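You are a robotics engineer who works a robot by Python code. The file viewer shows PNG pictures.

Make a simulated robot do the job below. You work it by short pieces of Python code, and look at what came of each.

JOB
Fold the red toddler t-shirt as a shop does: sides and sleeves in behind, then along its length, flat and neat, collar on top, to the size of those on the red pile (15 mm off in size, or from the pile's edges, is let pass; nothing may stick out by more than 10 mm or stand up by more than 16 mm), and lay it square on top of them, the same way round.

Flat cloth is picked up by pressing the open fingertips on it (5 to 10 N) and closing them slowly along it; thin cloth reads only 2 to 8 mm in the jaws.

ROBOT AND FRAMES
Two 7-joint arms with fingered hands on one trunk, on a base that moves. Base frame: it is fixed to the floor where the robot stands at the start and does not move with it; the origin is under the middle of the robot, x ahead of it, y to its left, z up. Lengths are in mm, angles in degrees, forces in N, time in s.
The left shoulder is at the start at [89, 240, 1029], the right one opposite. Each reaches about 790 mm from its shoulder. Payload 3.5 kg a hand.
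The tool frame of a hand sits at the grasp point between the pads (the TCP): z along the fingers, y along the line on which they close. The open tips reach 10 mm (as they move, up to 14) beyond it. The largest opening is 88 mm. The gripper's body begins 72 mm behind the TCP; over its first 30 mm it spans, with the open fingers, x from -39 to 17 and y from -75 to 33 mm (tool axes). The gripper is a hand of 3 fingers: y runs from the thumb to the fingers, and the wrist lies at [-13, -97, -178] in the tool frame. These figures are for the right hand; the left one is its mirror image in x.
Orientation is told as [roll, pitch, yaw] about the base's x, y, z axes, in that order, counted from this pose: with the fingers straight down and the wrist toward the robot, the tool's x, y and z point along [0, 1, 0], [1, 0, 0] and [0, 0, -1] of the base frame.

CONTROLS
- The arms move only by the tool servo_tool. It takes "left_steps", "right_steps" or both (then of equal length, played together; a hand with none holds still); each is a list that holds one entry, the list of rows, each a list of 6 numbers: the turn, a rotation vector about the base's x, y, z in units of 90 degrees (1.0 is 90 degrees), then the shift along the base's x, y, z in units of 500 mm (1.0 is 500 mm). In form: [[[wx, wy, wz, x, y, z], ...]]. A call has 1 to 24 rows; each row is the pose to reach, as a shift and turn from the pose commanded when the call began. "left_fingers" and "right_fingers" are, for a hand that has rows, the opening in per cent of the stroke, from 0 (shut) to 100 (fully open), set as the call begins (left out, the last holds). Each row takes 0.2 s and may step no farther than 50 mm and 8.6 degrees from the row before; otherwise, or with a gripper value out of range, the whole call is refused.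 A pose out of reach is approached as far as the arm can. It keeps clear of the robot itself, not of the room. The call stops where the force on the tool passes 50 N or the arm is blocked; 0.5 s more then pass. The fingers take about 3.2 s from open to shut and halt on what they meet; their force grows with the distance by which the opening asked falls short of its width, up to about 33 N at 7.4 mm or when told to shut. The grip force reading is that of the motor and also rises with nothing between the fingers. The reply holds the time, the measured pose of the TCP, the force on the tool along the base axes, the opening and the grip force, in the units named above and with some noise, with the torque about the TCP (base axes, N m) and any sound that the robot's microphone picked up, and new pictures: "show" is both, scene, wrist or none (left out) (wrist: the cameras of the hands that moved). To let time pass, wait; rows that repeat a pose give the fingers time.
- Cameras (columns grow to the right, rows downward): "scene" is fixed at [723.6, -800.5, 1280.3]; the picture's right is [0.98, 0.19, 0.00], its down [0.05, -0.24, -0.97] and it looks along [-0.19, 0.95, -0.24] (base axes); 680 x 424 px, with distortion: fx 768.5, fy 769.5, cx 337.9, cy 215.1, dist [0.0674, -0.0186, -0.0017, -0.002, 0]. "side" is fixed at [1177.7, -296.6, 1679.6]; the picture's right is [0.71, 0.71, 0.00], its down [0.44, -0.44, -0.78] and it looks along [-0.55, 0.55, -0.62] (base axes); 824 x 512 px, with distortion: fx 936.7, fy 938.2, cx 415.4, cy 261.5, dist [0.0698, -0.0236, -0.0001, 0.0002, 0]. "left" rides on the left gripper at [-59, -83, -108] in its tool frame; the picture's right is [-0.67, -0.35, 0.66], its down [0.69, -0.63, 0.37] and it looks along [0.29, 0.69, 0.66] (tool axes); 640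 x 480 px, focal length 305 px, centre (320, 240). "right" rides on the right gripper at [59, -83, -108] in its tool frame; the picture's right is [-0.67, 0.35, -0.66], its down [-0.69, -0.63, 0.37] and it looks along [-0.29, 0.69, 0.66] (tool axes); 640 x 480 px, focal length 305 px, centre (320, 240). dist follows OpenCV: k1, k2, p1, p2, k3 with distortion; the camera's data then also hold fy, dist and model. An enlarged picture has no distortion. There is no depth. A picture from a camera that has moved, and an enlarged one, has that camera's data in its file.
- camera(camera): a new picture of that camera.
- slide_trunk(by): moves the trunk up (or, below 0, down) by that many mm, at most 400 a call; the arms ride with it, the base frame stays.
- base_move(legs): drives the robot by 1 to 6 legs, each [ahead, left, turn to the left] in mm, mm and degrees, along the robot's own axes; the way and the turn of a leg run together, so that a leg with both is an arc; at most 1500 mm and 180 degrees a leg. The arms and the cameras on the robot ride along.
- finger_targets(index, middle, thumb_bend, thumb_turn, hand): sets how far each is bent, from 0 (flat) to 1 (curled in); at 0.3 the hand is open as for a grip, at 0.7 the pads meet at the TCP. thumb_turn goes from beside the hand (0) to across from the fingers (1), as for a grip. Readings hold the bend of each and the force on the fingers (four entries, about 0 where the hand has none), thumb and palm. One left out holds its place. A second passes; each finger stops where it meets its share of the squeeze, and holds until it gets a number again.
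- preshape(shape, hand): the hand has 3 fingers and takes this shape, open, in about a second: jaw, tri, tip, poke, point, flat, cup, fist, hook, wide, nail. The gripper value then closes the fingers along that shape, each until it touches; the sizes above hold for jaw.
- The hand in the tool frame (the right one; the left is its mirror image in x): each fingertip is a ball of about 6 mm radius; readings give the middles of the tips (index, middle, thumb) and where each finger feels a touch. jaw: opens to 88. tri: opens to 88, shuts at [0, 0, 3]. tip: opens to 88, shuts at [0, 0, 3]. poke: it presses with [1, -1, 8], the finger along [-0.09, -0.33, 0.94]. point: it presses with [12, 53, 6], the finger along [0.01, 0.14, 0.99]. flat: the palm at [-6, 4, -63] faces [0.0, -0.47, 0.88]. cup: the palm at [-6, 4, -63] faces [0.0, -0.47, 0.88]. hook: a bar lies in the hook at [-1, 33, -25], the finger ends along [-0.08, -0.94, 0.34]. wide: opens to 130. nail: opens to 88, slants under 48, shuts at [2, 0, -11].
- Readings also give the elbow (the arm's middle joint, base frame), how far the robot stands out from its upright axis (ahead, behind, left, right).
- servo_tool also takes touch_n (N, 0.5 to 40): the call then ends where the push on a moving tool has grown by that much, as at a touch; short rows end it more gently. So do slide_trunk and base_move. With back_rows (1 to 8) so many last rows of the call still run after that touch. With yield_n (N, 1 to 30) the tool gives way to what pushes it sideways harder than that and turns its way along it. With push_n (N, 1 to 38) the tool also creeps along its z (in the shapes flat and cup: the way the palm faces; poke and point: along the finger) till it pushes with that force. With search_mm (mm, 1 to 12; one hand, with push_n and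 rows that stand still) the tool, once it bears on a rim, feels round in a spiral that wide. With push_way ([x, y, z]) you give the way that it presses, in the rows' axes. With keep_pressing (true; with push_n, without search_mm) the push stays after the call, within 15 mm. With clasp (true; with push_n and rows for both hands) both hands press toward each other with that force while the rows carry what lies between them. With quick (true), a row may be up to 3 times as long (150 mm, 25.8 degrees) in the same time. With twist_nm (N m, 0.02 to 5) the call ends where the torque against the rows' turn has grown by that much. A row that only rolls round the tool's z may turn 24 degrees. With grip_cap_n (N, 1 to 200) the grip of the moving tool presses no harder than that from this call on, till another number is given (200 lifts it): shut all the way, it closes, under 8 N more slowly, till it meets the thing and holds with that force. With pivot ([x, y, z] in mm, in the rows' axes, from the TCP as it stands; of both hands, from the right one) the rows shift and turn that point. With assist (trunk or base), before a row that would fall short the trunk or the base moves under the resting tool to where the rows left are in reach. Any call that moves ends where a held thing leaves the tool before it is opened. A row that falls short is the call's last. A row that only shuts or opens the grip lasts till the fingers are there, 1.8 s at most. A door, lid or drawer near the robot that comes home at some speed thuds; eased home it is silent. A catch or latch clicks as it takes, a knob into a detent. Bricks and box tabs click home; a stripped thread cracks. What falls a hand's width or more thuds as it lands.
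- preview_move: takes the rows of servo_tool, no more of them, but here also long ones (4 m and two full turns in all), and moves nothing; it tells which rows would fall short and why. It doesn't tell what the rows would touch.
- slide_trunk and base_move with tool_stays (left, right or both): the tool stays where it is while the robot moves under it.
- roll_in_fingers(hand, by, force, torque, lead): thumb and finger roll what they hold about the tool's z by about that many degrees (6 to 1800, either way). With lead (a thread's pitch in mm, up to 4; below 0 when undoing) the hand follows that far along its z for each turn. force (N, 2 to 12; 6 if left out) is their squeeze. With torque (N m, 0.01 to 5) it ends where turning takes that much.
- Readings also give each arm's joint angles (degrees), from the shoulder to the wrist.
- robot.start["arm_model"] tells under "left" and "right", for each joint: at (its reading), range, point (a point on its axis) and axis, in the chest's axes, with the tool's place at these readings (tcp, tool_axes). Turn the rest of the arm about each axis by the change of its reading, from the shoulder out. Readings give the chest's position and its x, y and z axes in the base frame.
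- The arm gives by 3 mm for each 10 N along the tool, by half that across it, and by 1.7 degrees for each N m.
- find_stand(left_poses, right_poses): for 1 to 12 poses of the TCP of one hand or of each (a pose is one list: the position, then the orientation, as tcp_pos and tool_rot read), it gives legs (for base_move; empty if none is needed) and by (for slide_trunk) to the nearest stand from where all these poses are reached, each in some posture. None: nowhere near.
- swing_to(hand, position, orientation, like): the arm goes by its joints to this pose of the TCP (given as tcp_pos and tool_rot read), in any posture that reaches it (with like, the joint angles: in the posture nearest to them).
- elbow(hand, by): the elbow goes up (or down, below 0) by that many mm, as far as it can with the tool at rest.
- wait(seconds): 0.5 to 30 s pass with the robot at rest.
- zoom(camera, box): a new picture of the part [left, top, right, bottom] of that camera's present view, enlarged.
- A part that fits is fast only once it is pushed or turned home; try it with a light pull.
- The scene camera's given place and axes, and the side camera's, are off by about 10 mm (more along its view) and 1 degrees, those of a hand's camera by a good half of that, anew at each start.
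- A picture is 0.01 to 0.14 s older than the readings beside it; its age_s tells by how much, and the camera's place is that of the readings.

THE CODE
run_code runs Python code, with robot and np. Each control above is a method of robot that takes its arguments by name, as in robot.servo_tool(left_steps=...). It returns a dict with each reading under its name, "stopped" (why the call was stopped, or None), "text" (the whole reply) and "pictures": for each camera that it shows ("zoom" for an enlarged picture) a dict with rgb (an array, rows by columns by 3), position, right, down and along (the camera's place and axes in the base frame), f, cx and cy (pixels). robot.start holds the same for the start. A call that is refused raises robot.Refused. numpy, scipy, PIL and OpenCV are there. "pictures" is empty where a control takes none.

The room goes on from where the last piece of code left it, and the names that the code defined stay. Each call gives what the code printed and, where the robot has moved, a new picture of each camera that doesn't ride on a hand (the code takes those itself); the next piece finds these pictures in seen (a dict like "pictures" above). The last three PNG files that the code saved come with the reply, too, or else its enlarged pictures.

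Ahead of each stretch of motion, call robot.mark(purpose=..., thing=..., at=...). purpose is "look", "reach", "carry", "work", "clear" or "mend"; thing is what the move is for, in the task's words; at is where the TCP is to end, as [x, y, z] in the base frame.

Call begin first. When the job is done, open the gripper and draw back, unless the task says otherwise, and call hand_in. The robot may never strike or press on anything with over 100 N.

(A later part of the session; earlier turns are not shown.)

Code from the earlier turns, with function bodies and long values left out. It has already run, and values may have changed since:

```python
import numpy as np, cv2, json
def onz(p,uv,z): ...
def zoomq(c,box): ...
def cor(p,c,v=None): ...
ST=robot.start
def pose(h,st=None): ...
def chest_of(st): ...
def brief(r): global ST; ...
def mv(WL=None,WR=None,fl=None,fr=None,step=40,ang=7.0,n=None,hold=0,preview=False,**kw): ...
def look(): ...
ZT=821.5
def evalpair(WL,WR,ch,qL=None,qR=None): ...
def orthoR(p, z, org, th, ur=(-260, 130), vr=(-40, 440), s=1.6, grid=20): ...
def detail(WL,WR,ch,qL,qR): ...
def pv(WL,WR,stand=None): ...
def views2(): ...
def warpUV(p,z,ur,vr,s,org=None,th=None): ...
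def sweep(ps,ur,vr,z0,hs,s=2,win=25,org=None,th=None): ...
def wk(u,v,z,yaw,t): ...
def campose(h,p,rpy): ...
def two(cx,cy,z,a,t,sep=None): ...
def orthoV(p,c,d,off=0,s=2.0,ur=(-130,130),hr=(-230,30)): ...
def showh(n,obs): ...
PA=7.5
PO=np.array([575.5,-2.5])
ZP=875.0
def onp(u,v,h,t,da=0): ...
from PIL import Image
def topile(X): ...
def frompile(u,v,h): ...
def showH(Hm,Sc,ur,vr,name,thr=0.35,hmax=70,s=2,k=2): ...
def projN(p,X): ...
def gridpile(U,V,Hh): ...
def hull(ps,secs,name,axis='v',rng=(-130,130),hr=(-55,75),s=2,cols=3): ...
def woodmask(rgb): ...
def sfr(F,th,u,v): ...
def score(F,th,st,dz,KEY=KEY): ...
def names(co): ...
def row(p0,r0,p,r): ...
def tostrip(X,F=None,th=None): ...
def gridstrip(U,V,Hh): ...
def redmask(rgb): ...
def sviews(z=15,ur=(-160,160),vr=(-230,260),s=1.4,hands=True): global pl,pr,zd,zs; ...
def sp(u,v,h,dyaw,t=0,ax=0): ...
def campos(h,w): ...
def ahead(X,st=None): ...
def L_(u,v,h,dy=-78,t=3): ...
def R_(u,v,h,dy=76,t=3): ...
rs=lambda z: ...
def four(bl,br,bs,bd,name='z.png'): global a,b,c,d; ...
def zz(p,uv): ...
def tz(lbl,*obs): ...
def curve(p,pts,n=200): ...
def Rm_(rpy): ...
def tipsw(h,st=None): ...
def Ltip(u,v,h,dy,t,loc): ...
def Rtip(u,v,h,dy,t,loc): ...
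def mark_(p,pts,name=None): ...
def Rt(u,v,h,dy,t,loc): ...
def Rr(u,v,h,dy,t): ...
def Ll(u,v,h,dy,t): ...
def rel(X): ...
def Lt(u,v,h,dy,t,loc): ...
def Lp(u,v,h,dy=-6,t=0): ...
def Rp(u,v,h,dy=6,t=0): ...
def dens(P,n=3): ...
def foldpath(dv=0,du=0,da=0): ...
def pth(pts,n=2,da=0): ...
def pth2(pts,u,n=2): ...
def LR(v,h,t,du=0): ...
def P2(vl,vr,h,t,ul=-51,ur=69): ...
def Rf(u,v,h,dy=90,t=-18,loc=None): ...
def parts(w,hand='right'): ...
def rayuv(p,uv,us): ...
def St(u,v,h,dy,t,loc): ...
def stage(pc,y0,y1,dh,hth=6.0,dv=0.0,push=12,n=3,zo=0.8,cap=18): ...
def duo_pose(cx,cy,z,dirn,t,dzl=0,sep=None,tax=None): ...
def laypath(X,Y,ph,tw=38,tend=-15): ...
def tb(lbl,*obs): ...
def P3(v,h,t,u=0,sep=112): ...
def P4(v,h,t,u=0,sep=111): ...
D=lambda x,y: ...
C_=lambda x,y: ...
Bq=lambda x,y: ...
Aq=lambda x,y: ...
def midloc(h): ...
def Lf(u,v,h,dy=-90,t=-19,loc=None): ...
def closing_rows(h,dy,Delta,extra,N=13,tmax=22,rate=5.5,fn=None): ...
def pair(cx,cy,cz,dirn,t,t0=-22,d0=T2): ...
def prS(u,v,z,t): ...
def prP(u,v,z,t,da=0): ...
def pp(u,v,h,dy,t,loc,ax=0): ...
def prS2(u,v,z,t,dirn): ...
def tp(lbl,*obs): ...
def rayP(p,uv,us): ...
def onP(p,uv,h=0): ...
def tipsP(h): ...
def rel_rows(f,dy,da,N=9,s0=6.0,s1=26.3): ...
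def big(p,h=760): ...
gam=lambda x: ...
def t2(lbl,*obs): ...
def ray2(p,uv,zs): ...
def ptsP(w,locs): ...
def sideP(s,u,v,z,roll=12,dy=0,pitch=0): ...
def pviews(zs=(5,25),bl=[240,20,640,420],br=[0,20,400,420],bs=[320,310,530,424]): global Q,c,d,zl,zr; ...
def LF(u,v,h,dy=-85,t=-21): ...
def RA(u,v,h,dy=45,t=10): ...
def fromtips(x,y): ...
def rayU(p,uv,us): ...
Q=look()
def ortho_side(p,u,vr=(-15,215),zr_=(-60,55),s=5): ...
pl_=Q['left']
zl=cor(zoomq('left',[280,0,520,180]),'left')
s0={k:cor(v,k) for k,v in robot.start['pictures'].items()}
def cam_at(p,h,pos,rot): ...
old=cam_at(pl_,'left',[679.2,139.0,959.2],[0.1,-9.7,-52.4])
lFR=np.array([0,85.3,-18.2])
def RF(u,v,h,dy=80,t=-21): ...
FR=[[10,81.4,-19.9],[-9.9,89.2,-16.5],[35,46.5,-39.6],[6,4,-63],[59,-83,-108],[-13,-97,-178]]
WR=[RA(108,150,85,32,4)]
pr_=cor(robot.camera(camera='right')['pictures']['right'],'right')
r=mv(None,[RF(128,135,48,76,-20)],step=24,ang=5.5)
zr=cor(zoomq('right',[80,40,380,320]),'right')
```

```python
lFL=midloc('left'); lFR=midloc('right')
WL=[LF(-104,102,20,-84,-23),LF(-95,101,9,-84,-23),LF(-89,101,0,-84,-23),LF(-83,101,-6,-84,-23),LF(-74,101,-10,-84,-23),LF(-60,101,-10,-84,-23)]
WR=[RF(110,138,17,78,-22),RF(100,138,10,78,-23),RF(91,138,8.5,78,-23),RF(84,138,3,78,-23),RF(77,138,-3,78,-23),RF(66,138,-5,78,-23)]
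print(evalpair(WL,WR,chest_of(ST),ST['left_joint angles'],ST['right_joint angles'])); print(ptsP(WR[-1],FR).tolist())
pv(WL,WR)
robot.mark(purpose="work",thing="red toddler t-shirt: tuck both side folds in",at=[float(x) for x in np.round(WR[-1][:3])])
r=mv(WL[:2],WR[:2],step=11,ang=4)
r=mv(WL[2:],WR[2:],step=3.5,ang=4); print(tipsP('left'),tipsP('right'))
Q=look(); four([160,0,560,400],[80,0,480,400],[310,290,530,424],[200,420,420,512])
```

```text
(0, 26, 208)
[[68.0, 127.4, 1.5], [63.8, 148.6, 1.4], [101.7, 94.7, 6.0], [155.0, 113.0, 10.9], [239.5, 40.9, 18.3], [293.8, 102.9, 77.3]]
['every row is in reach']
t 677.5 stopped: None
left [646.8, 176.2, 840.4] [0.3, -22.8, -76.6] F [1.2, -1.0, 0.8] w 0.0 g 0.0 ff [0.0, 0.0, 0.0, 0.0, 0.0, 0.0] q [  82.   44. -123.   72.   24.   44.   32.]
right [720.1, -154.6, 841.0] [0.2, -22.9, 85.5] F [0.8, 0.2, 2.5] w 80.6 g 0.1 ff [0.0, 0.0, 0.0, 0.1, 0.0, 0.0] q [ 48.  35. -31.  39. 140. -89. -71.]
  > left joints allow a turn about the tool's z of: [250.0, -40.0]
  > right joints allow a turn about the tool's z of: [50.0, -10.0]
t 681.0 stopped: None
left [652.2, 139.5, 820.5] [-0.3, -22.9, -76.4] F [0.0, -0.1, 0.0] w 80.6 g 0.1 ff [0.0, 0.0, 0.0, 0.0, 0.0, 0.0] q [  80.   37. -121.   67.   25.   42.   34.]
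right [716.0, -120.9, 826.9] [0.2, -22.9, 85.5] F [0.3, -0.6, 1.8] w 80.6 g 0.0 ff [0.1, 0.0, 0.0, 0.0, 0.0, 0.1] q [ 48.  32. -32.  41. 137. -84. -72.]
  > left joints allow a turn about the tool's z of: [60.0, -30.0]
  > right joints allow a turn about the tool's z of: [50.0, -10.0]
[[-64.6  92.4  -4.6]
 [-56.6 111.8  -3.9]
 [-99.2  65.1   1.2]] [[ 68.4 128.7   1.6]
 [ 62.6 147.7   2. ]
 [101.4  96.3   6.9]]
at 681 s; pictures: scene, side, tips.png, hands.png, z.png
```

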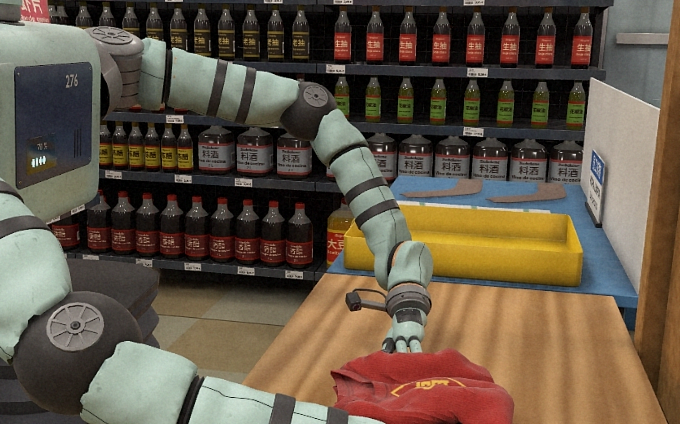

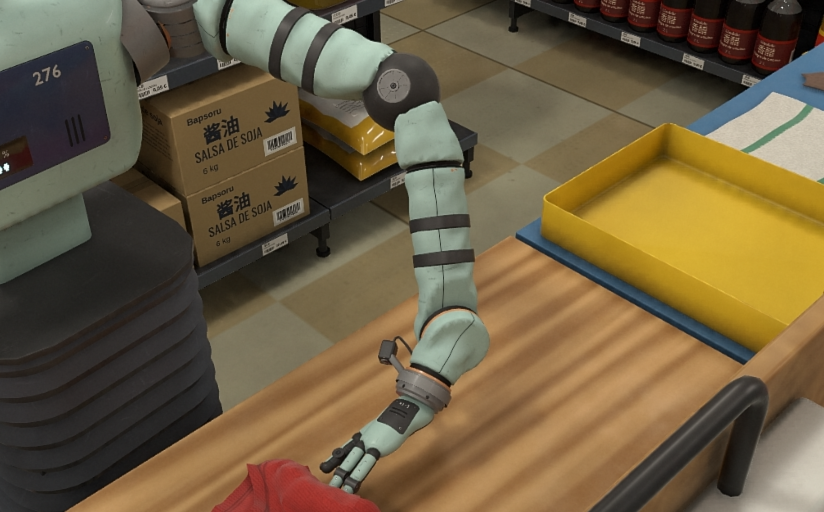

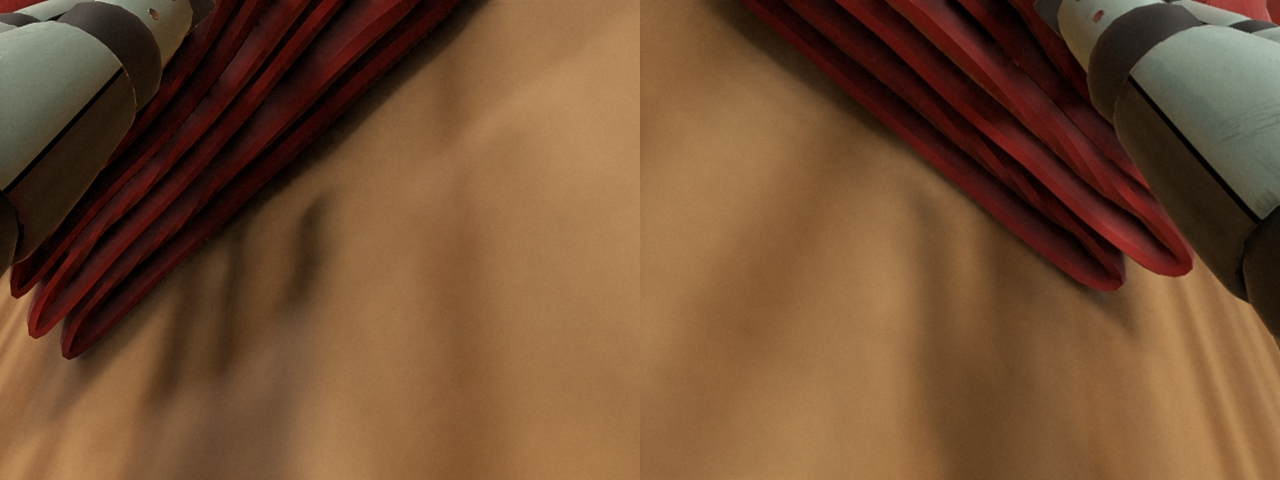

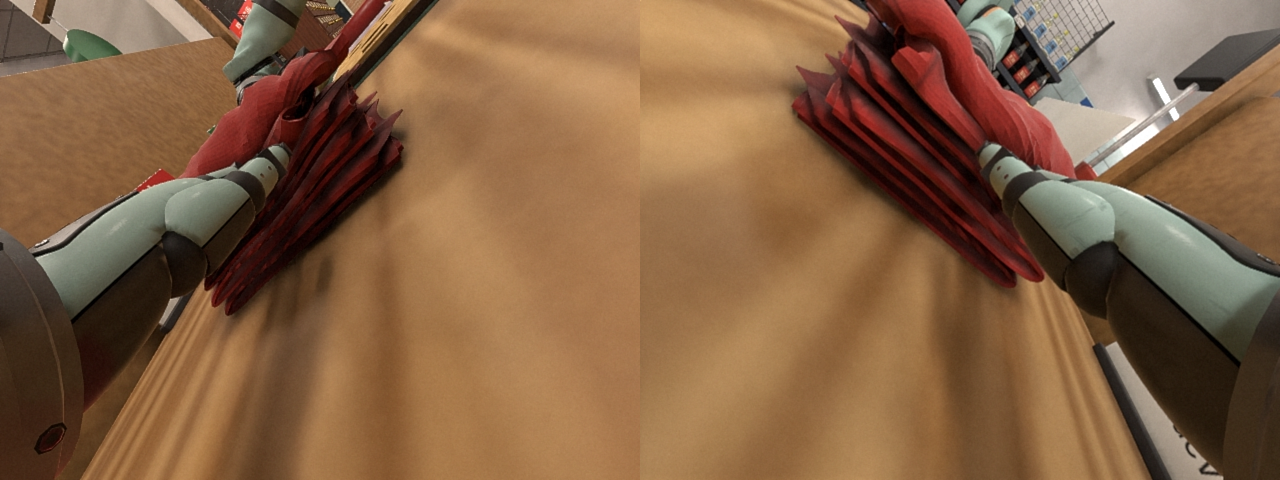

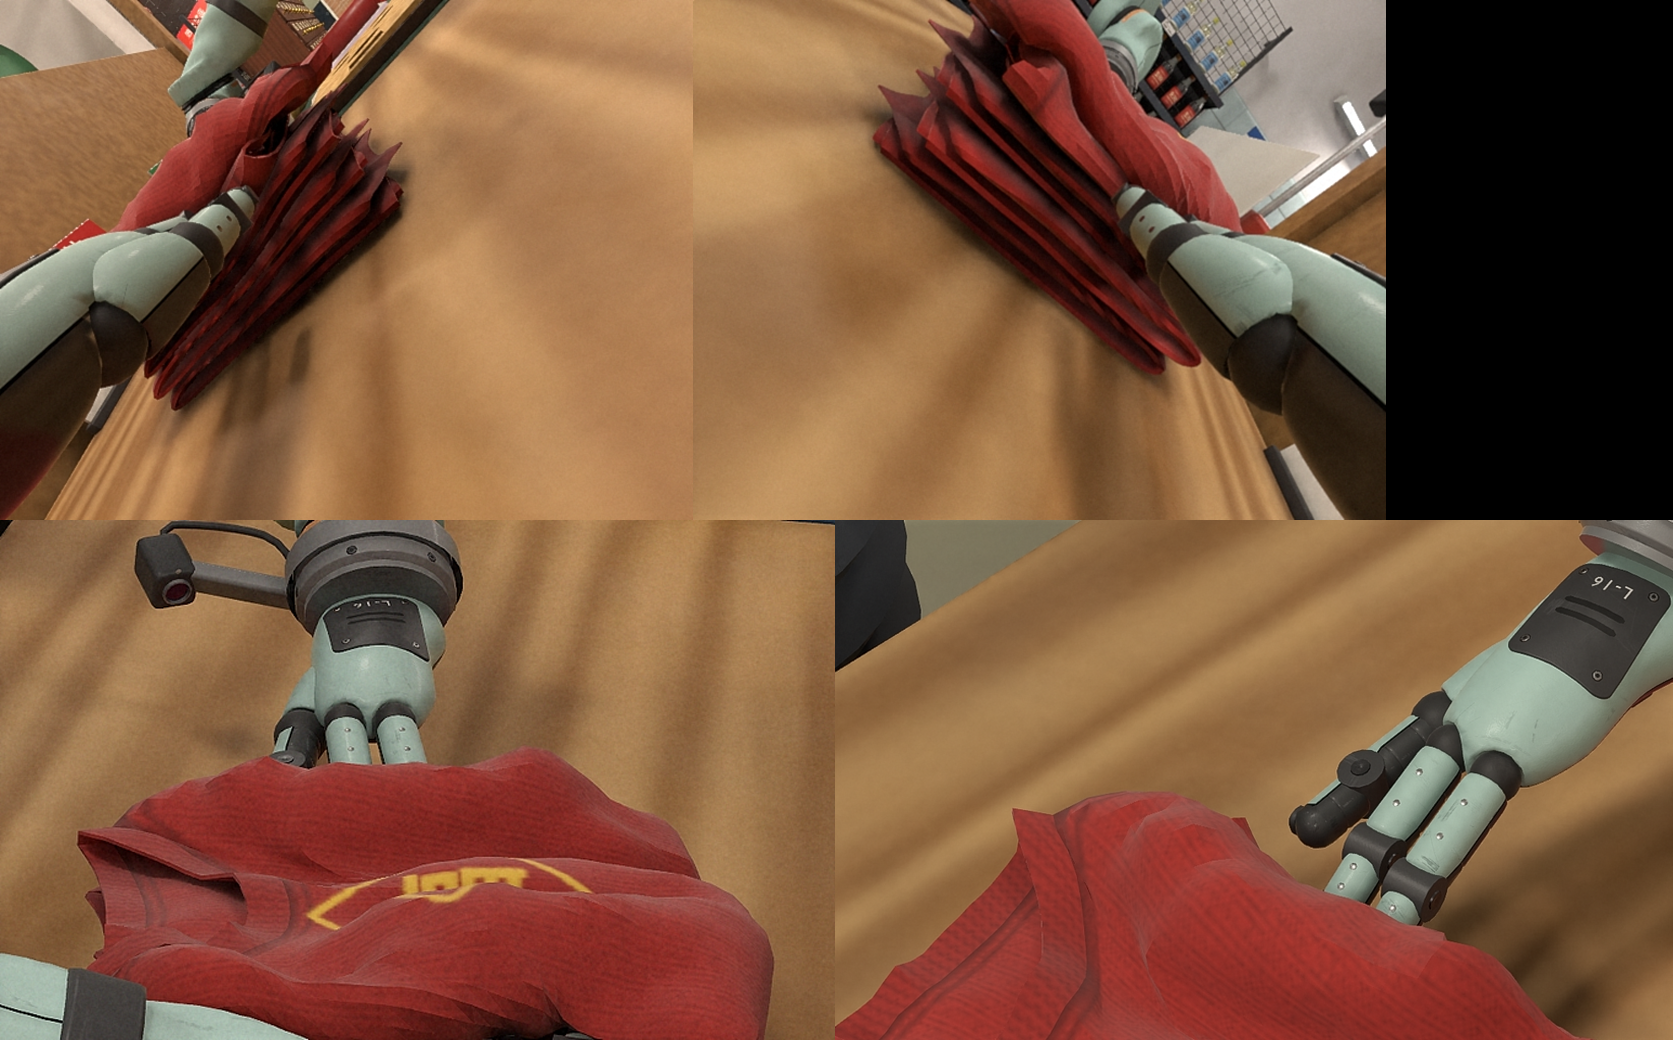

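```python
WL=[LF(-59,101,-2,-84,-23),LF(-68,101,6,-84,-23),LF(-94,102,14,-84,-23),LF(-112,108,40,-82,-21),LF(-100,115,66,-80,-19)]
WR=[RF(65,138,2,78,-23),RF(74,138,8,78,-23),RF(98,138,14,78,-23),RF(114,134,40,77,-21),RF(102,130,66,76,-19)]
robot.mark(purpose="clear",thing="red toddler t-shirt: fingertips out of its sides",at=[float(x) for x in np.round(WR[-1][:3])])
r=mv(WL,WR,step=9,ang=4); print(tipsP('left'),tipsP('right'))
zl=cor(zoomq('left',[260,50,560,330]),'left'); zr=cor(zoomq('right',[80,50,380,330]),'right'); print(topile(zl['position']),topile(zr['position']))
Image.fromarray(np.hstack([gam(big(zl,600)),gam(big(zr,600))])).save('zh.png')
Image.fromarray(np.vstack([ortho_side(zl,-88),ortho_side(zr,88)])).save('zs.png')
c=cor(zoomq('scene',[310,310,530,424]),'scene'); d=cor(zoomq('side',[200,420,420,512]),'side'); Image.fromarray(np.hstack([gam(rs(c)),gam(rs(d))])).save('zc.png')
```

```text
t 684.7 stopped: None
left [654.4, 182.8, 902.3] [0.3, -19.4, -73.1] F [0.6, -0.5, -1.2] w 80.6 g 0.0 ff [0.0, 0.0, 0.1, 0.0, 0.1, 0.0] q [  93.   49. -126.   83.   27.   37.   39.]
right [708.2, -160.9, 901.9] [0.0, -19.0, 83.5] F [1.1, 0.0, -0.4] w 80.6 g 0.1 ff [0.0, 0.1, 0.0, 0.0, 0.0, 0.1] q [ 45.  46. -33.  63. 136. -82. -56.]
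  > left joints allow a turn about the tool's z of: [260.0, -30.0]
  > right joints allow a turn about the tool's z of: [50.0, -50.0]
[[-103.7  103.9   72.8]
 [ -97.5  124.2   73.3]
 [-136.7   74.9   80.8]] [[104.1 118.8  71.9]
 [ 98.9 138.   71.7]
 [135.4  85.4  79.8]]
[-284.7   18.7  103.4] [269.4  27.9 103.9]
at 685 s; pictures: scene, side, zh.png, zs.png, zc.png
```

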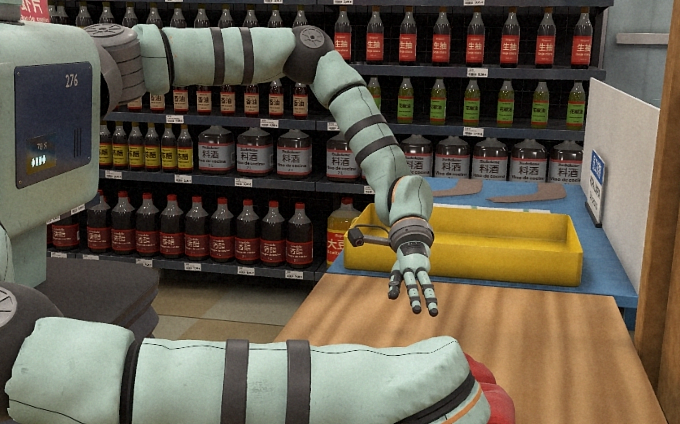

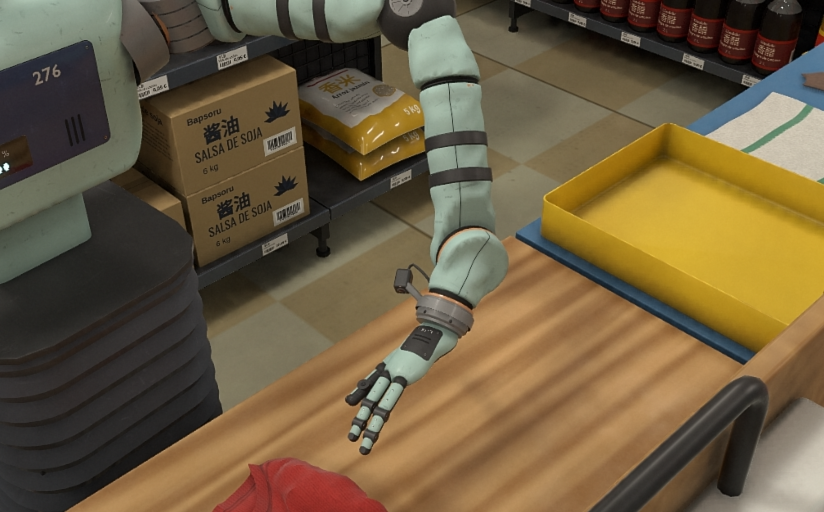

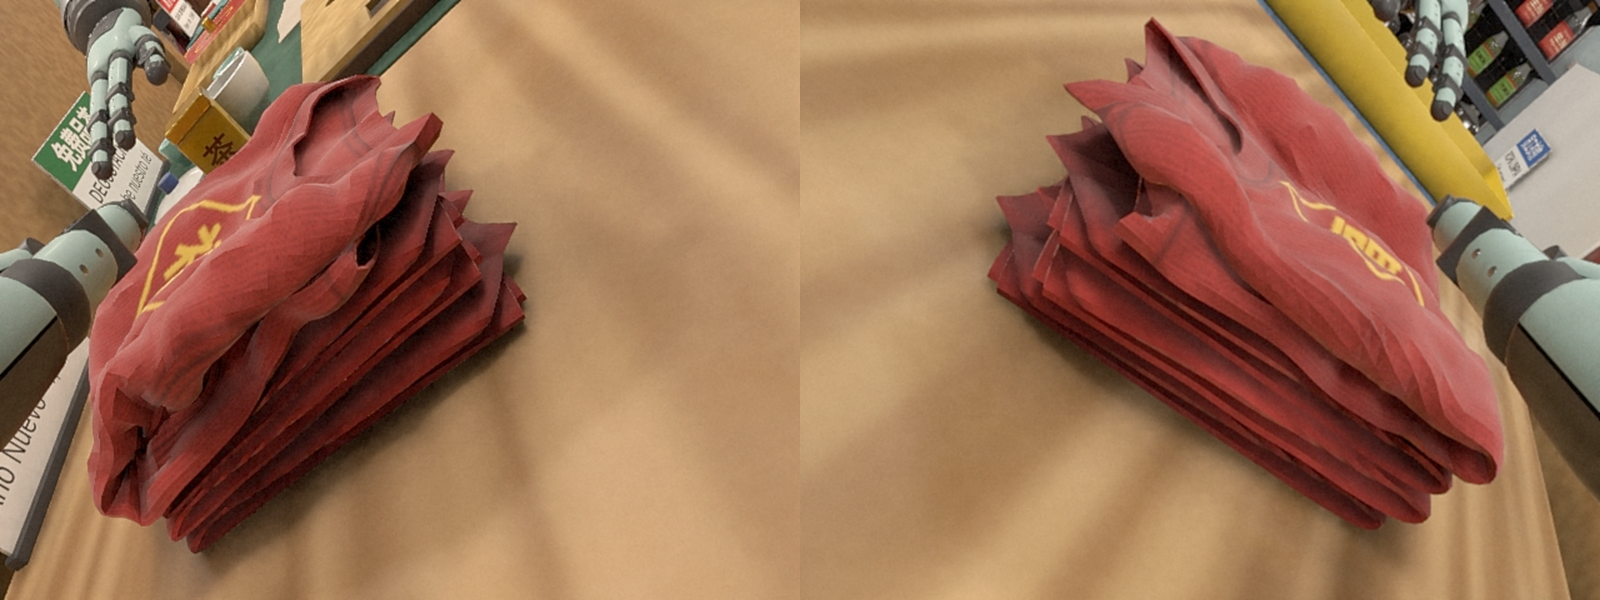

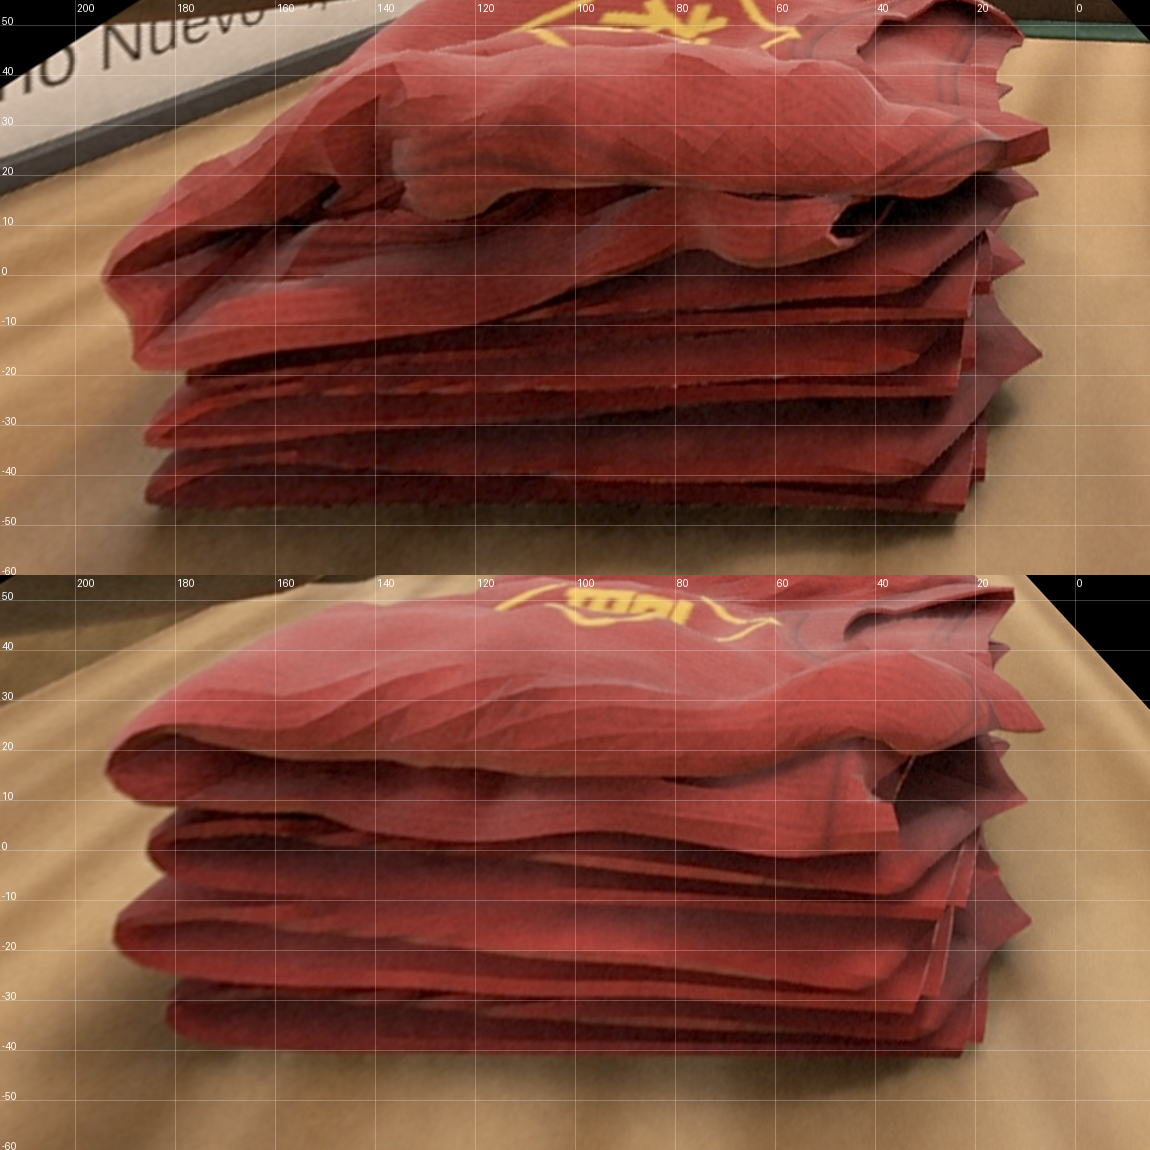

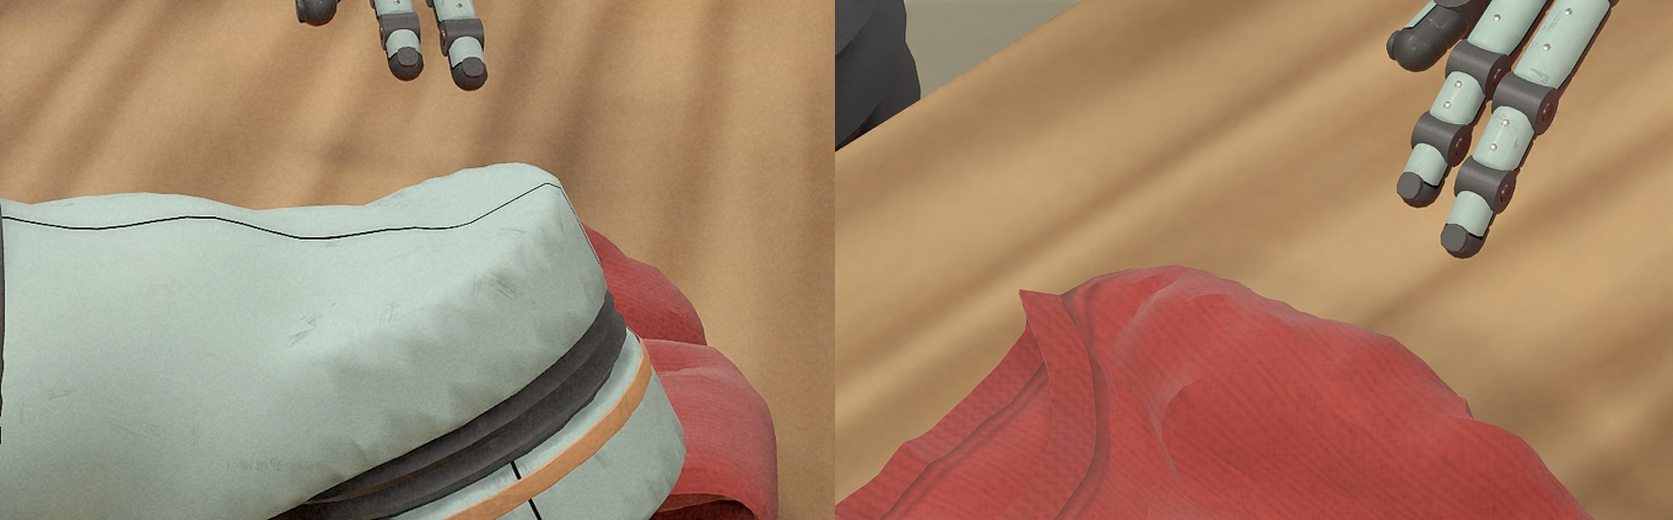

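```python
lFL=midloc('left'); lFR=midloc('right')
def pat(v,h,t=-27,uL=-13,uR=13,dyL=-84,dyR=80): return LF(uL,v,h,dyL,t),RF(uR,v,h,dyR,t)
S_=[pat(138,60,-22,-30,30),pat(142,42),pat(142,-6),pat(95,42),pat(95,-6),pat(50,42),pat(50,-6)]
detail([w[0] for w in S_],[w[1] for w in S_],chest_of(ST),ST['left_joint angles'],ST['right_joint angles']); pv([w[0] for w in S_],[w[1] for w in S_])
FL=[list(x) for x in ST['left_fingertips']]+[[6,4,-63],[-59,-83,-108],[13,-97,-178]]
print(ptsP(S_[2][0],FL).tolist()); print(ptsP(S_[2][1],FR).tolist()); print(ptsP(S_[6][1],FR).tolist())
```

```text
[692. 115. 892.] [  88.   36. -119.   65.   17.   42.   48.] 0 28 [348. 312.  18.] | [ 49.  37. -34.  57. 134. -81. -59.] 0 30 | 141
[699.  94. 868.] [  81.   31. -115.   56.   17.   47.   44.] 0 32 [349. 295. -23.] | [ 48.  30. -30.  48. 135. -83. -65.] 0 29 | 107
[699.  94. 820.] [  75.   24. -115.   42.   14.   53.   41.] 0 32 [344. 270. -69.] | [ 51.  23. -27.  31. 134. -86. -76.] 0 29 | 107
[653.  88. 868.] [  80.   39. -111.   73.   21.   35.   40.] 0 36 [340. 332. -14.] | [ 38.  35. -29.  68. 130. -77. -59.] 0 34 | 107
[653.  88. 820.] [  74.   33. -111.   64.   19.   39.   37.] 0 36 [339. 315. -53.] | [ 38.  30. -28.  57. 130. -79. -68.] 0 34 | 107
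[608.  82. 868.] [  77.   44. -107.   87.   25.   25.   36.] 0 40 [328. 362. -17.] | [ 30.  40. -28.  82. 128. -73. -56.] 0 36 | 107
[608.  82. 820.] [  72.   39. -107.   78.   23.   29.   33.] 0 40 [328. 347. -55.] | [ 29.  35. -28.  73. 127. -74. -64.] 0 37 | 107
['every row is in reach']
[[-16.7, 132.1, -0.8], [-9.3, 151.9, 0.8], [-52.1, 105.1, 2.2], [-105.2, 138.6, 2.8], [-195.8, 63.8, 3.4], [-247.4, 130.7, 59.4]]
[[15.7, 132.0, -0.2], [10.8, 153.0, 0.3], [50.8, 100.4, 1.5], [103.6, 120.5, 3.1], [190.9, 51.3, 3.7], [247.0, 114.6, 59.7]]
[[15.7, 40.0, -0.2], [10.8, 61.0, 0.3], [50.8, 8.4, 1.5], [103.6, 28.5, 3.1], [190.9, -40.7, 3.7], [247.0, 22.6, 59.7]]
at 685 s; pictures: scene, side
```

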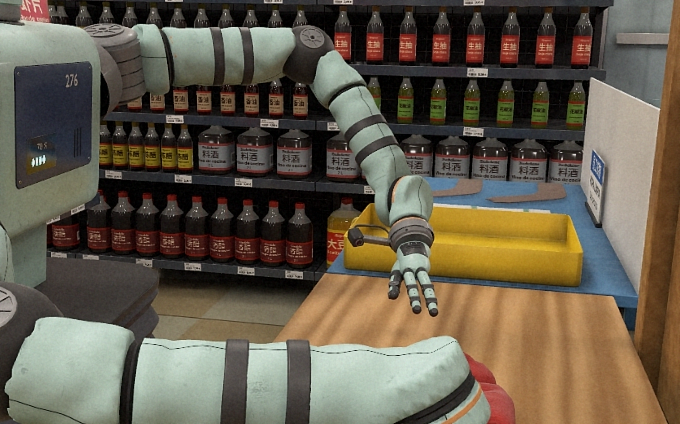

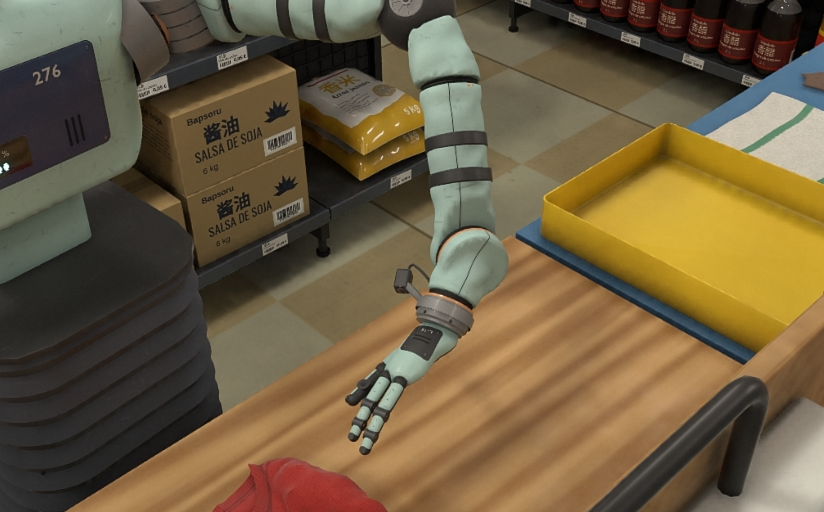

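```python
robot.mark(purpose="work",thing="red toddler t-shirt: pat it flat on the pile",at=[float(x) for x in np.round(pat(138,-6,-26)[1][:3])])
S_=[pat(134,62,-23,-36,36),pat(138,44,-26),pat(138,-7,-26)]
r=mv([w[0] for w in S_],[w[1] for w in S_],step=12,ang=4,hold=3); print(tipsP('left'),tipsP('right'))
Q=look(); four([160,0,560,400],[80,0,480,400],[310,290,530,424],[200,420,420,512])
```

```text
t 688.9 stopped: None
left [695.3, 94.4, 820.5] [-0.4, -26.0, -76.3] F [-0.3, -1.4, 3.0] w 80.6 g 0.1 ff [0.0, 0.1, 0.1, 0.1, 0.1, 0.0] q [  78.   25. -121.   47.   22.   51.   39.]
right [711.8, -66.0, 821.4] [-0.3, -26.2, 87.4] F [2.5, 0.9, 3.4] w 0.0 g 0.0 ff [0.0, 0.1, 0.0, 0.1, 0.0, 0.0] q [ 48.  26. -31.  39. 135. -82. -74.]
  > left joints allow a turn about the tool's z of: [20.0, -40.0]
  > right joints allow a turn about the tool's z of: [50.0, -10.0]
[[-16.  128.4   0.3]
 [ -8.9 148.8  -1.5]
 [-51.  100.8   2.8]] [[ 16.5 128.6   0.2]
 [ 12.  148.5  -0.2]
 [ 50.7  97.9   2.1]]
at 689 s; pictures: scene, side, tips.png, hands.png, z.png
```

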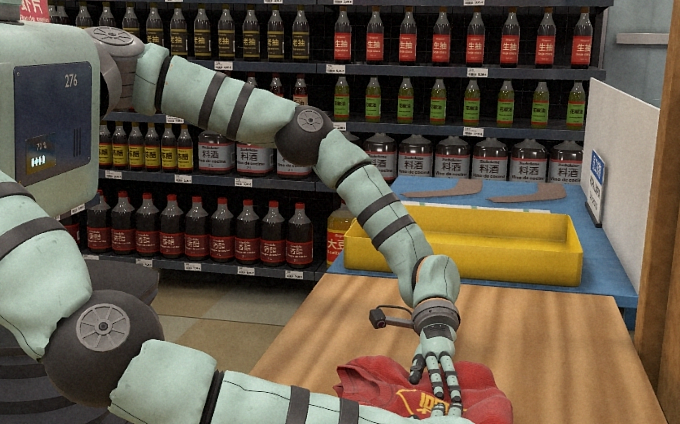

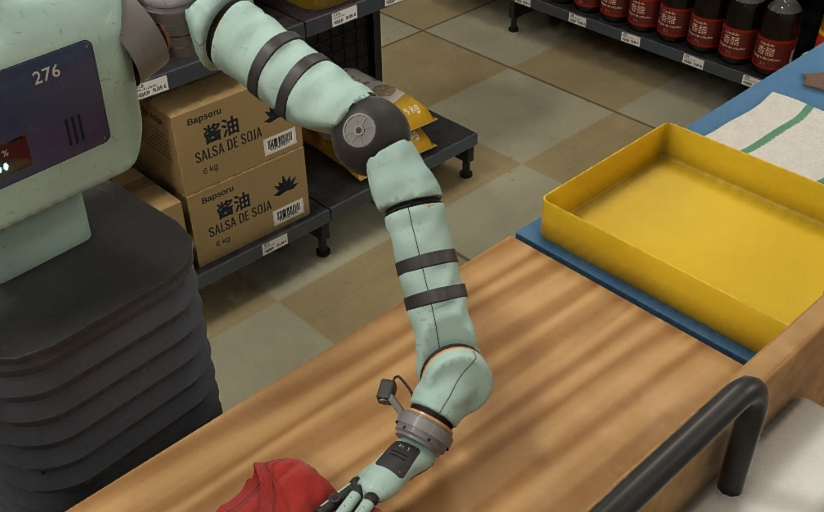

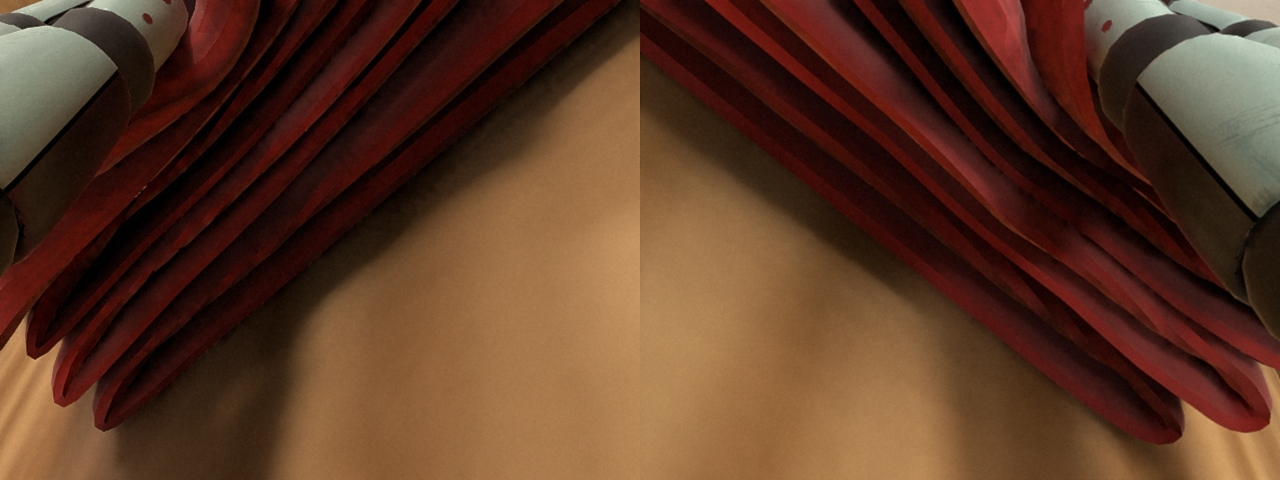

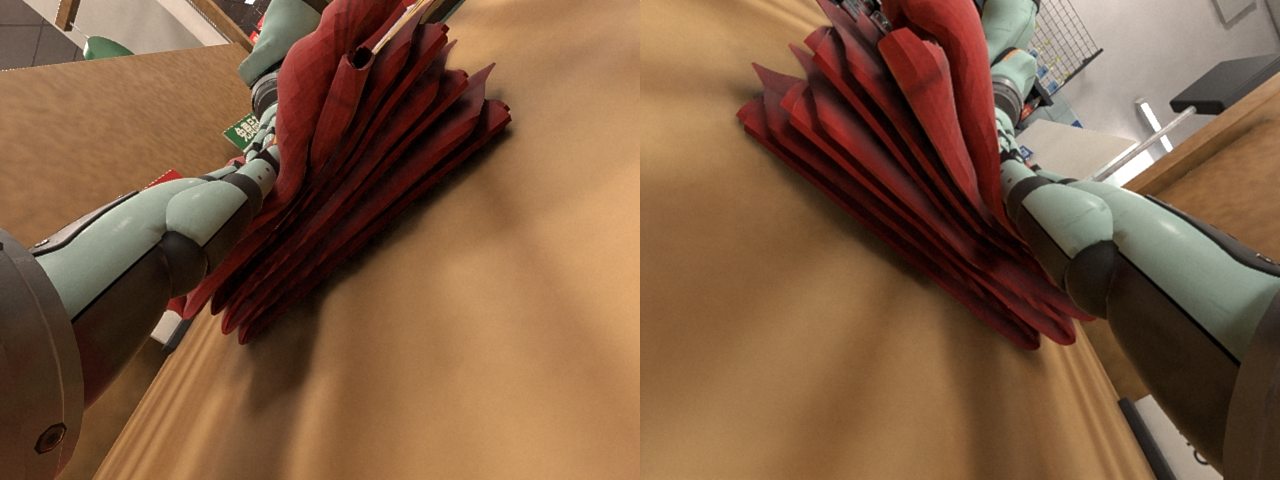

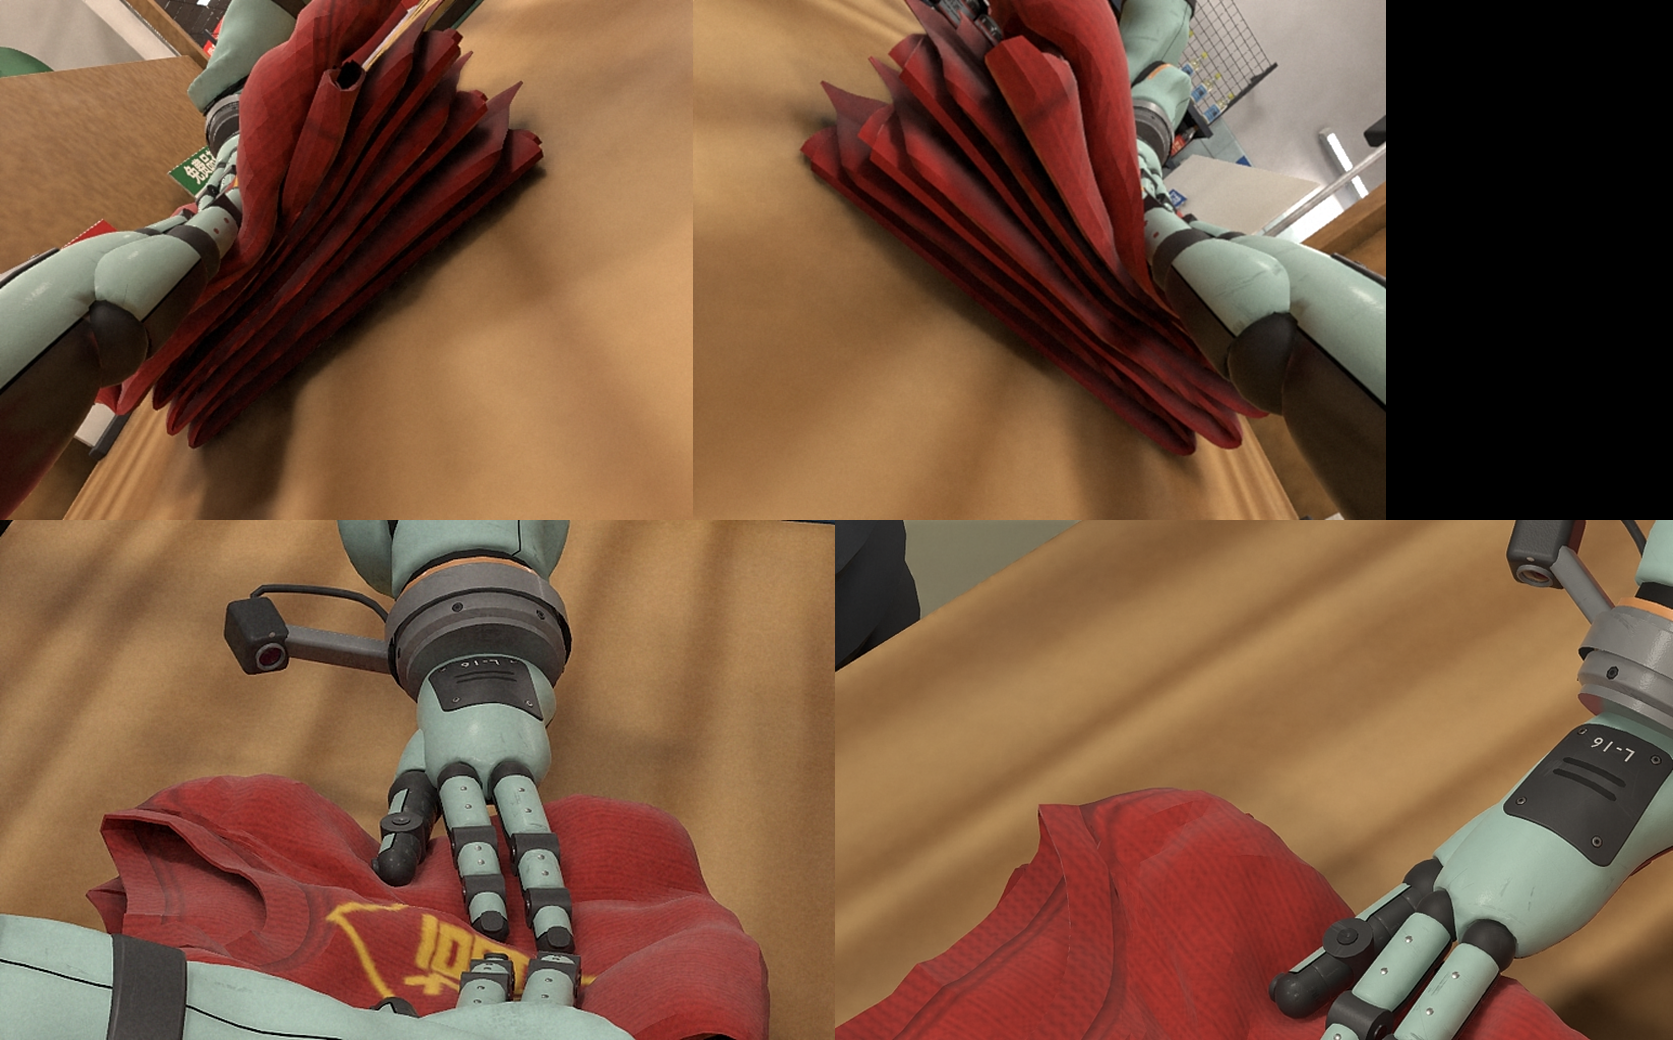

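```python
brief(ST)
print(tipsP('left'),tipsP('right'))
pviews()
```

```text
t 688.9 stopped: None
left [695.3, 94.4, 820.5] [-0.4, -26.0, -76.3] F [-0.3, -1.4, 3.0] w 80.6 g 0.1 ff [0.0, 0.1, 0.1, 0.1, 0.1, 0.0] q [  78.   25. -121.   47.   22.   51.   39.]
right [711.8, -66.0, 821.4] [-0.3, -26.2, 87.4] F [2.5, 0.9, 3.4] w 0.0 g 0.0 ff [0.0, 0.1, 0.0, 0.1, 0.0, 0.0] q [ 48.  26. -31.  39. 135. -82. -74.]
  > left joints allow a turn about the tool's z of: [20.0, -40.0]
  > right joints allow a turn about the tool's z of: [50.0, -10.0]
[[-16.  128.4   0.3]
 [ -8.9 148.8  -1.5]
 [-51.  100.8   2.8]] [[ 16.5 128.6   0.2]
 [ 12.  148.5  -0.2]
 [ 50.7  97.9   2.1]]
cams [-204.7   54.4    8. ] [189.6  48.8   8.4]
at 689 s; pictures: zh.png, zc.png, o.png
```

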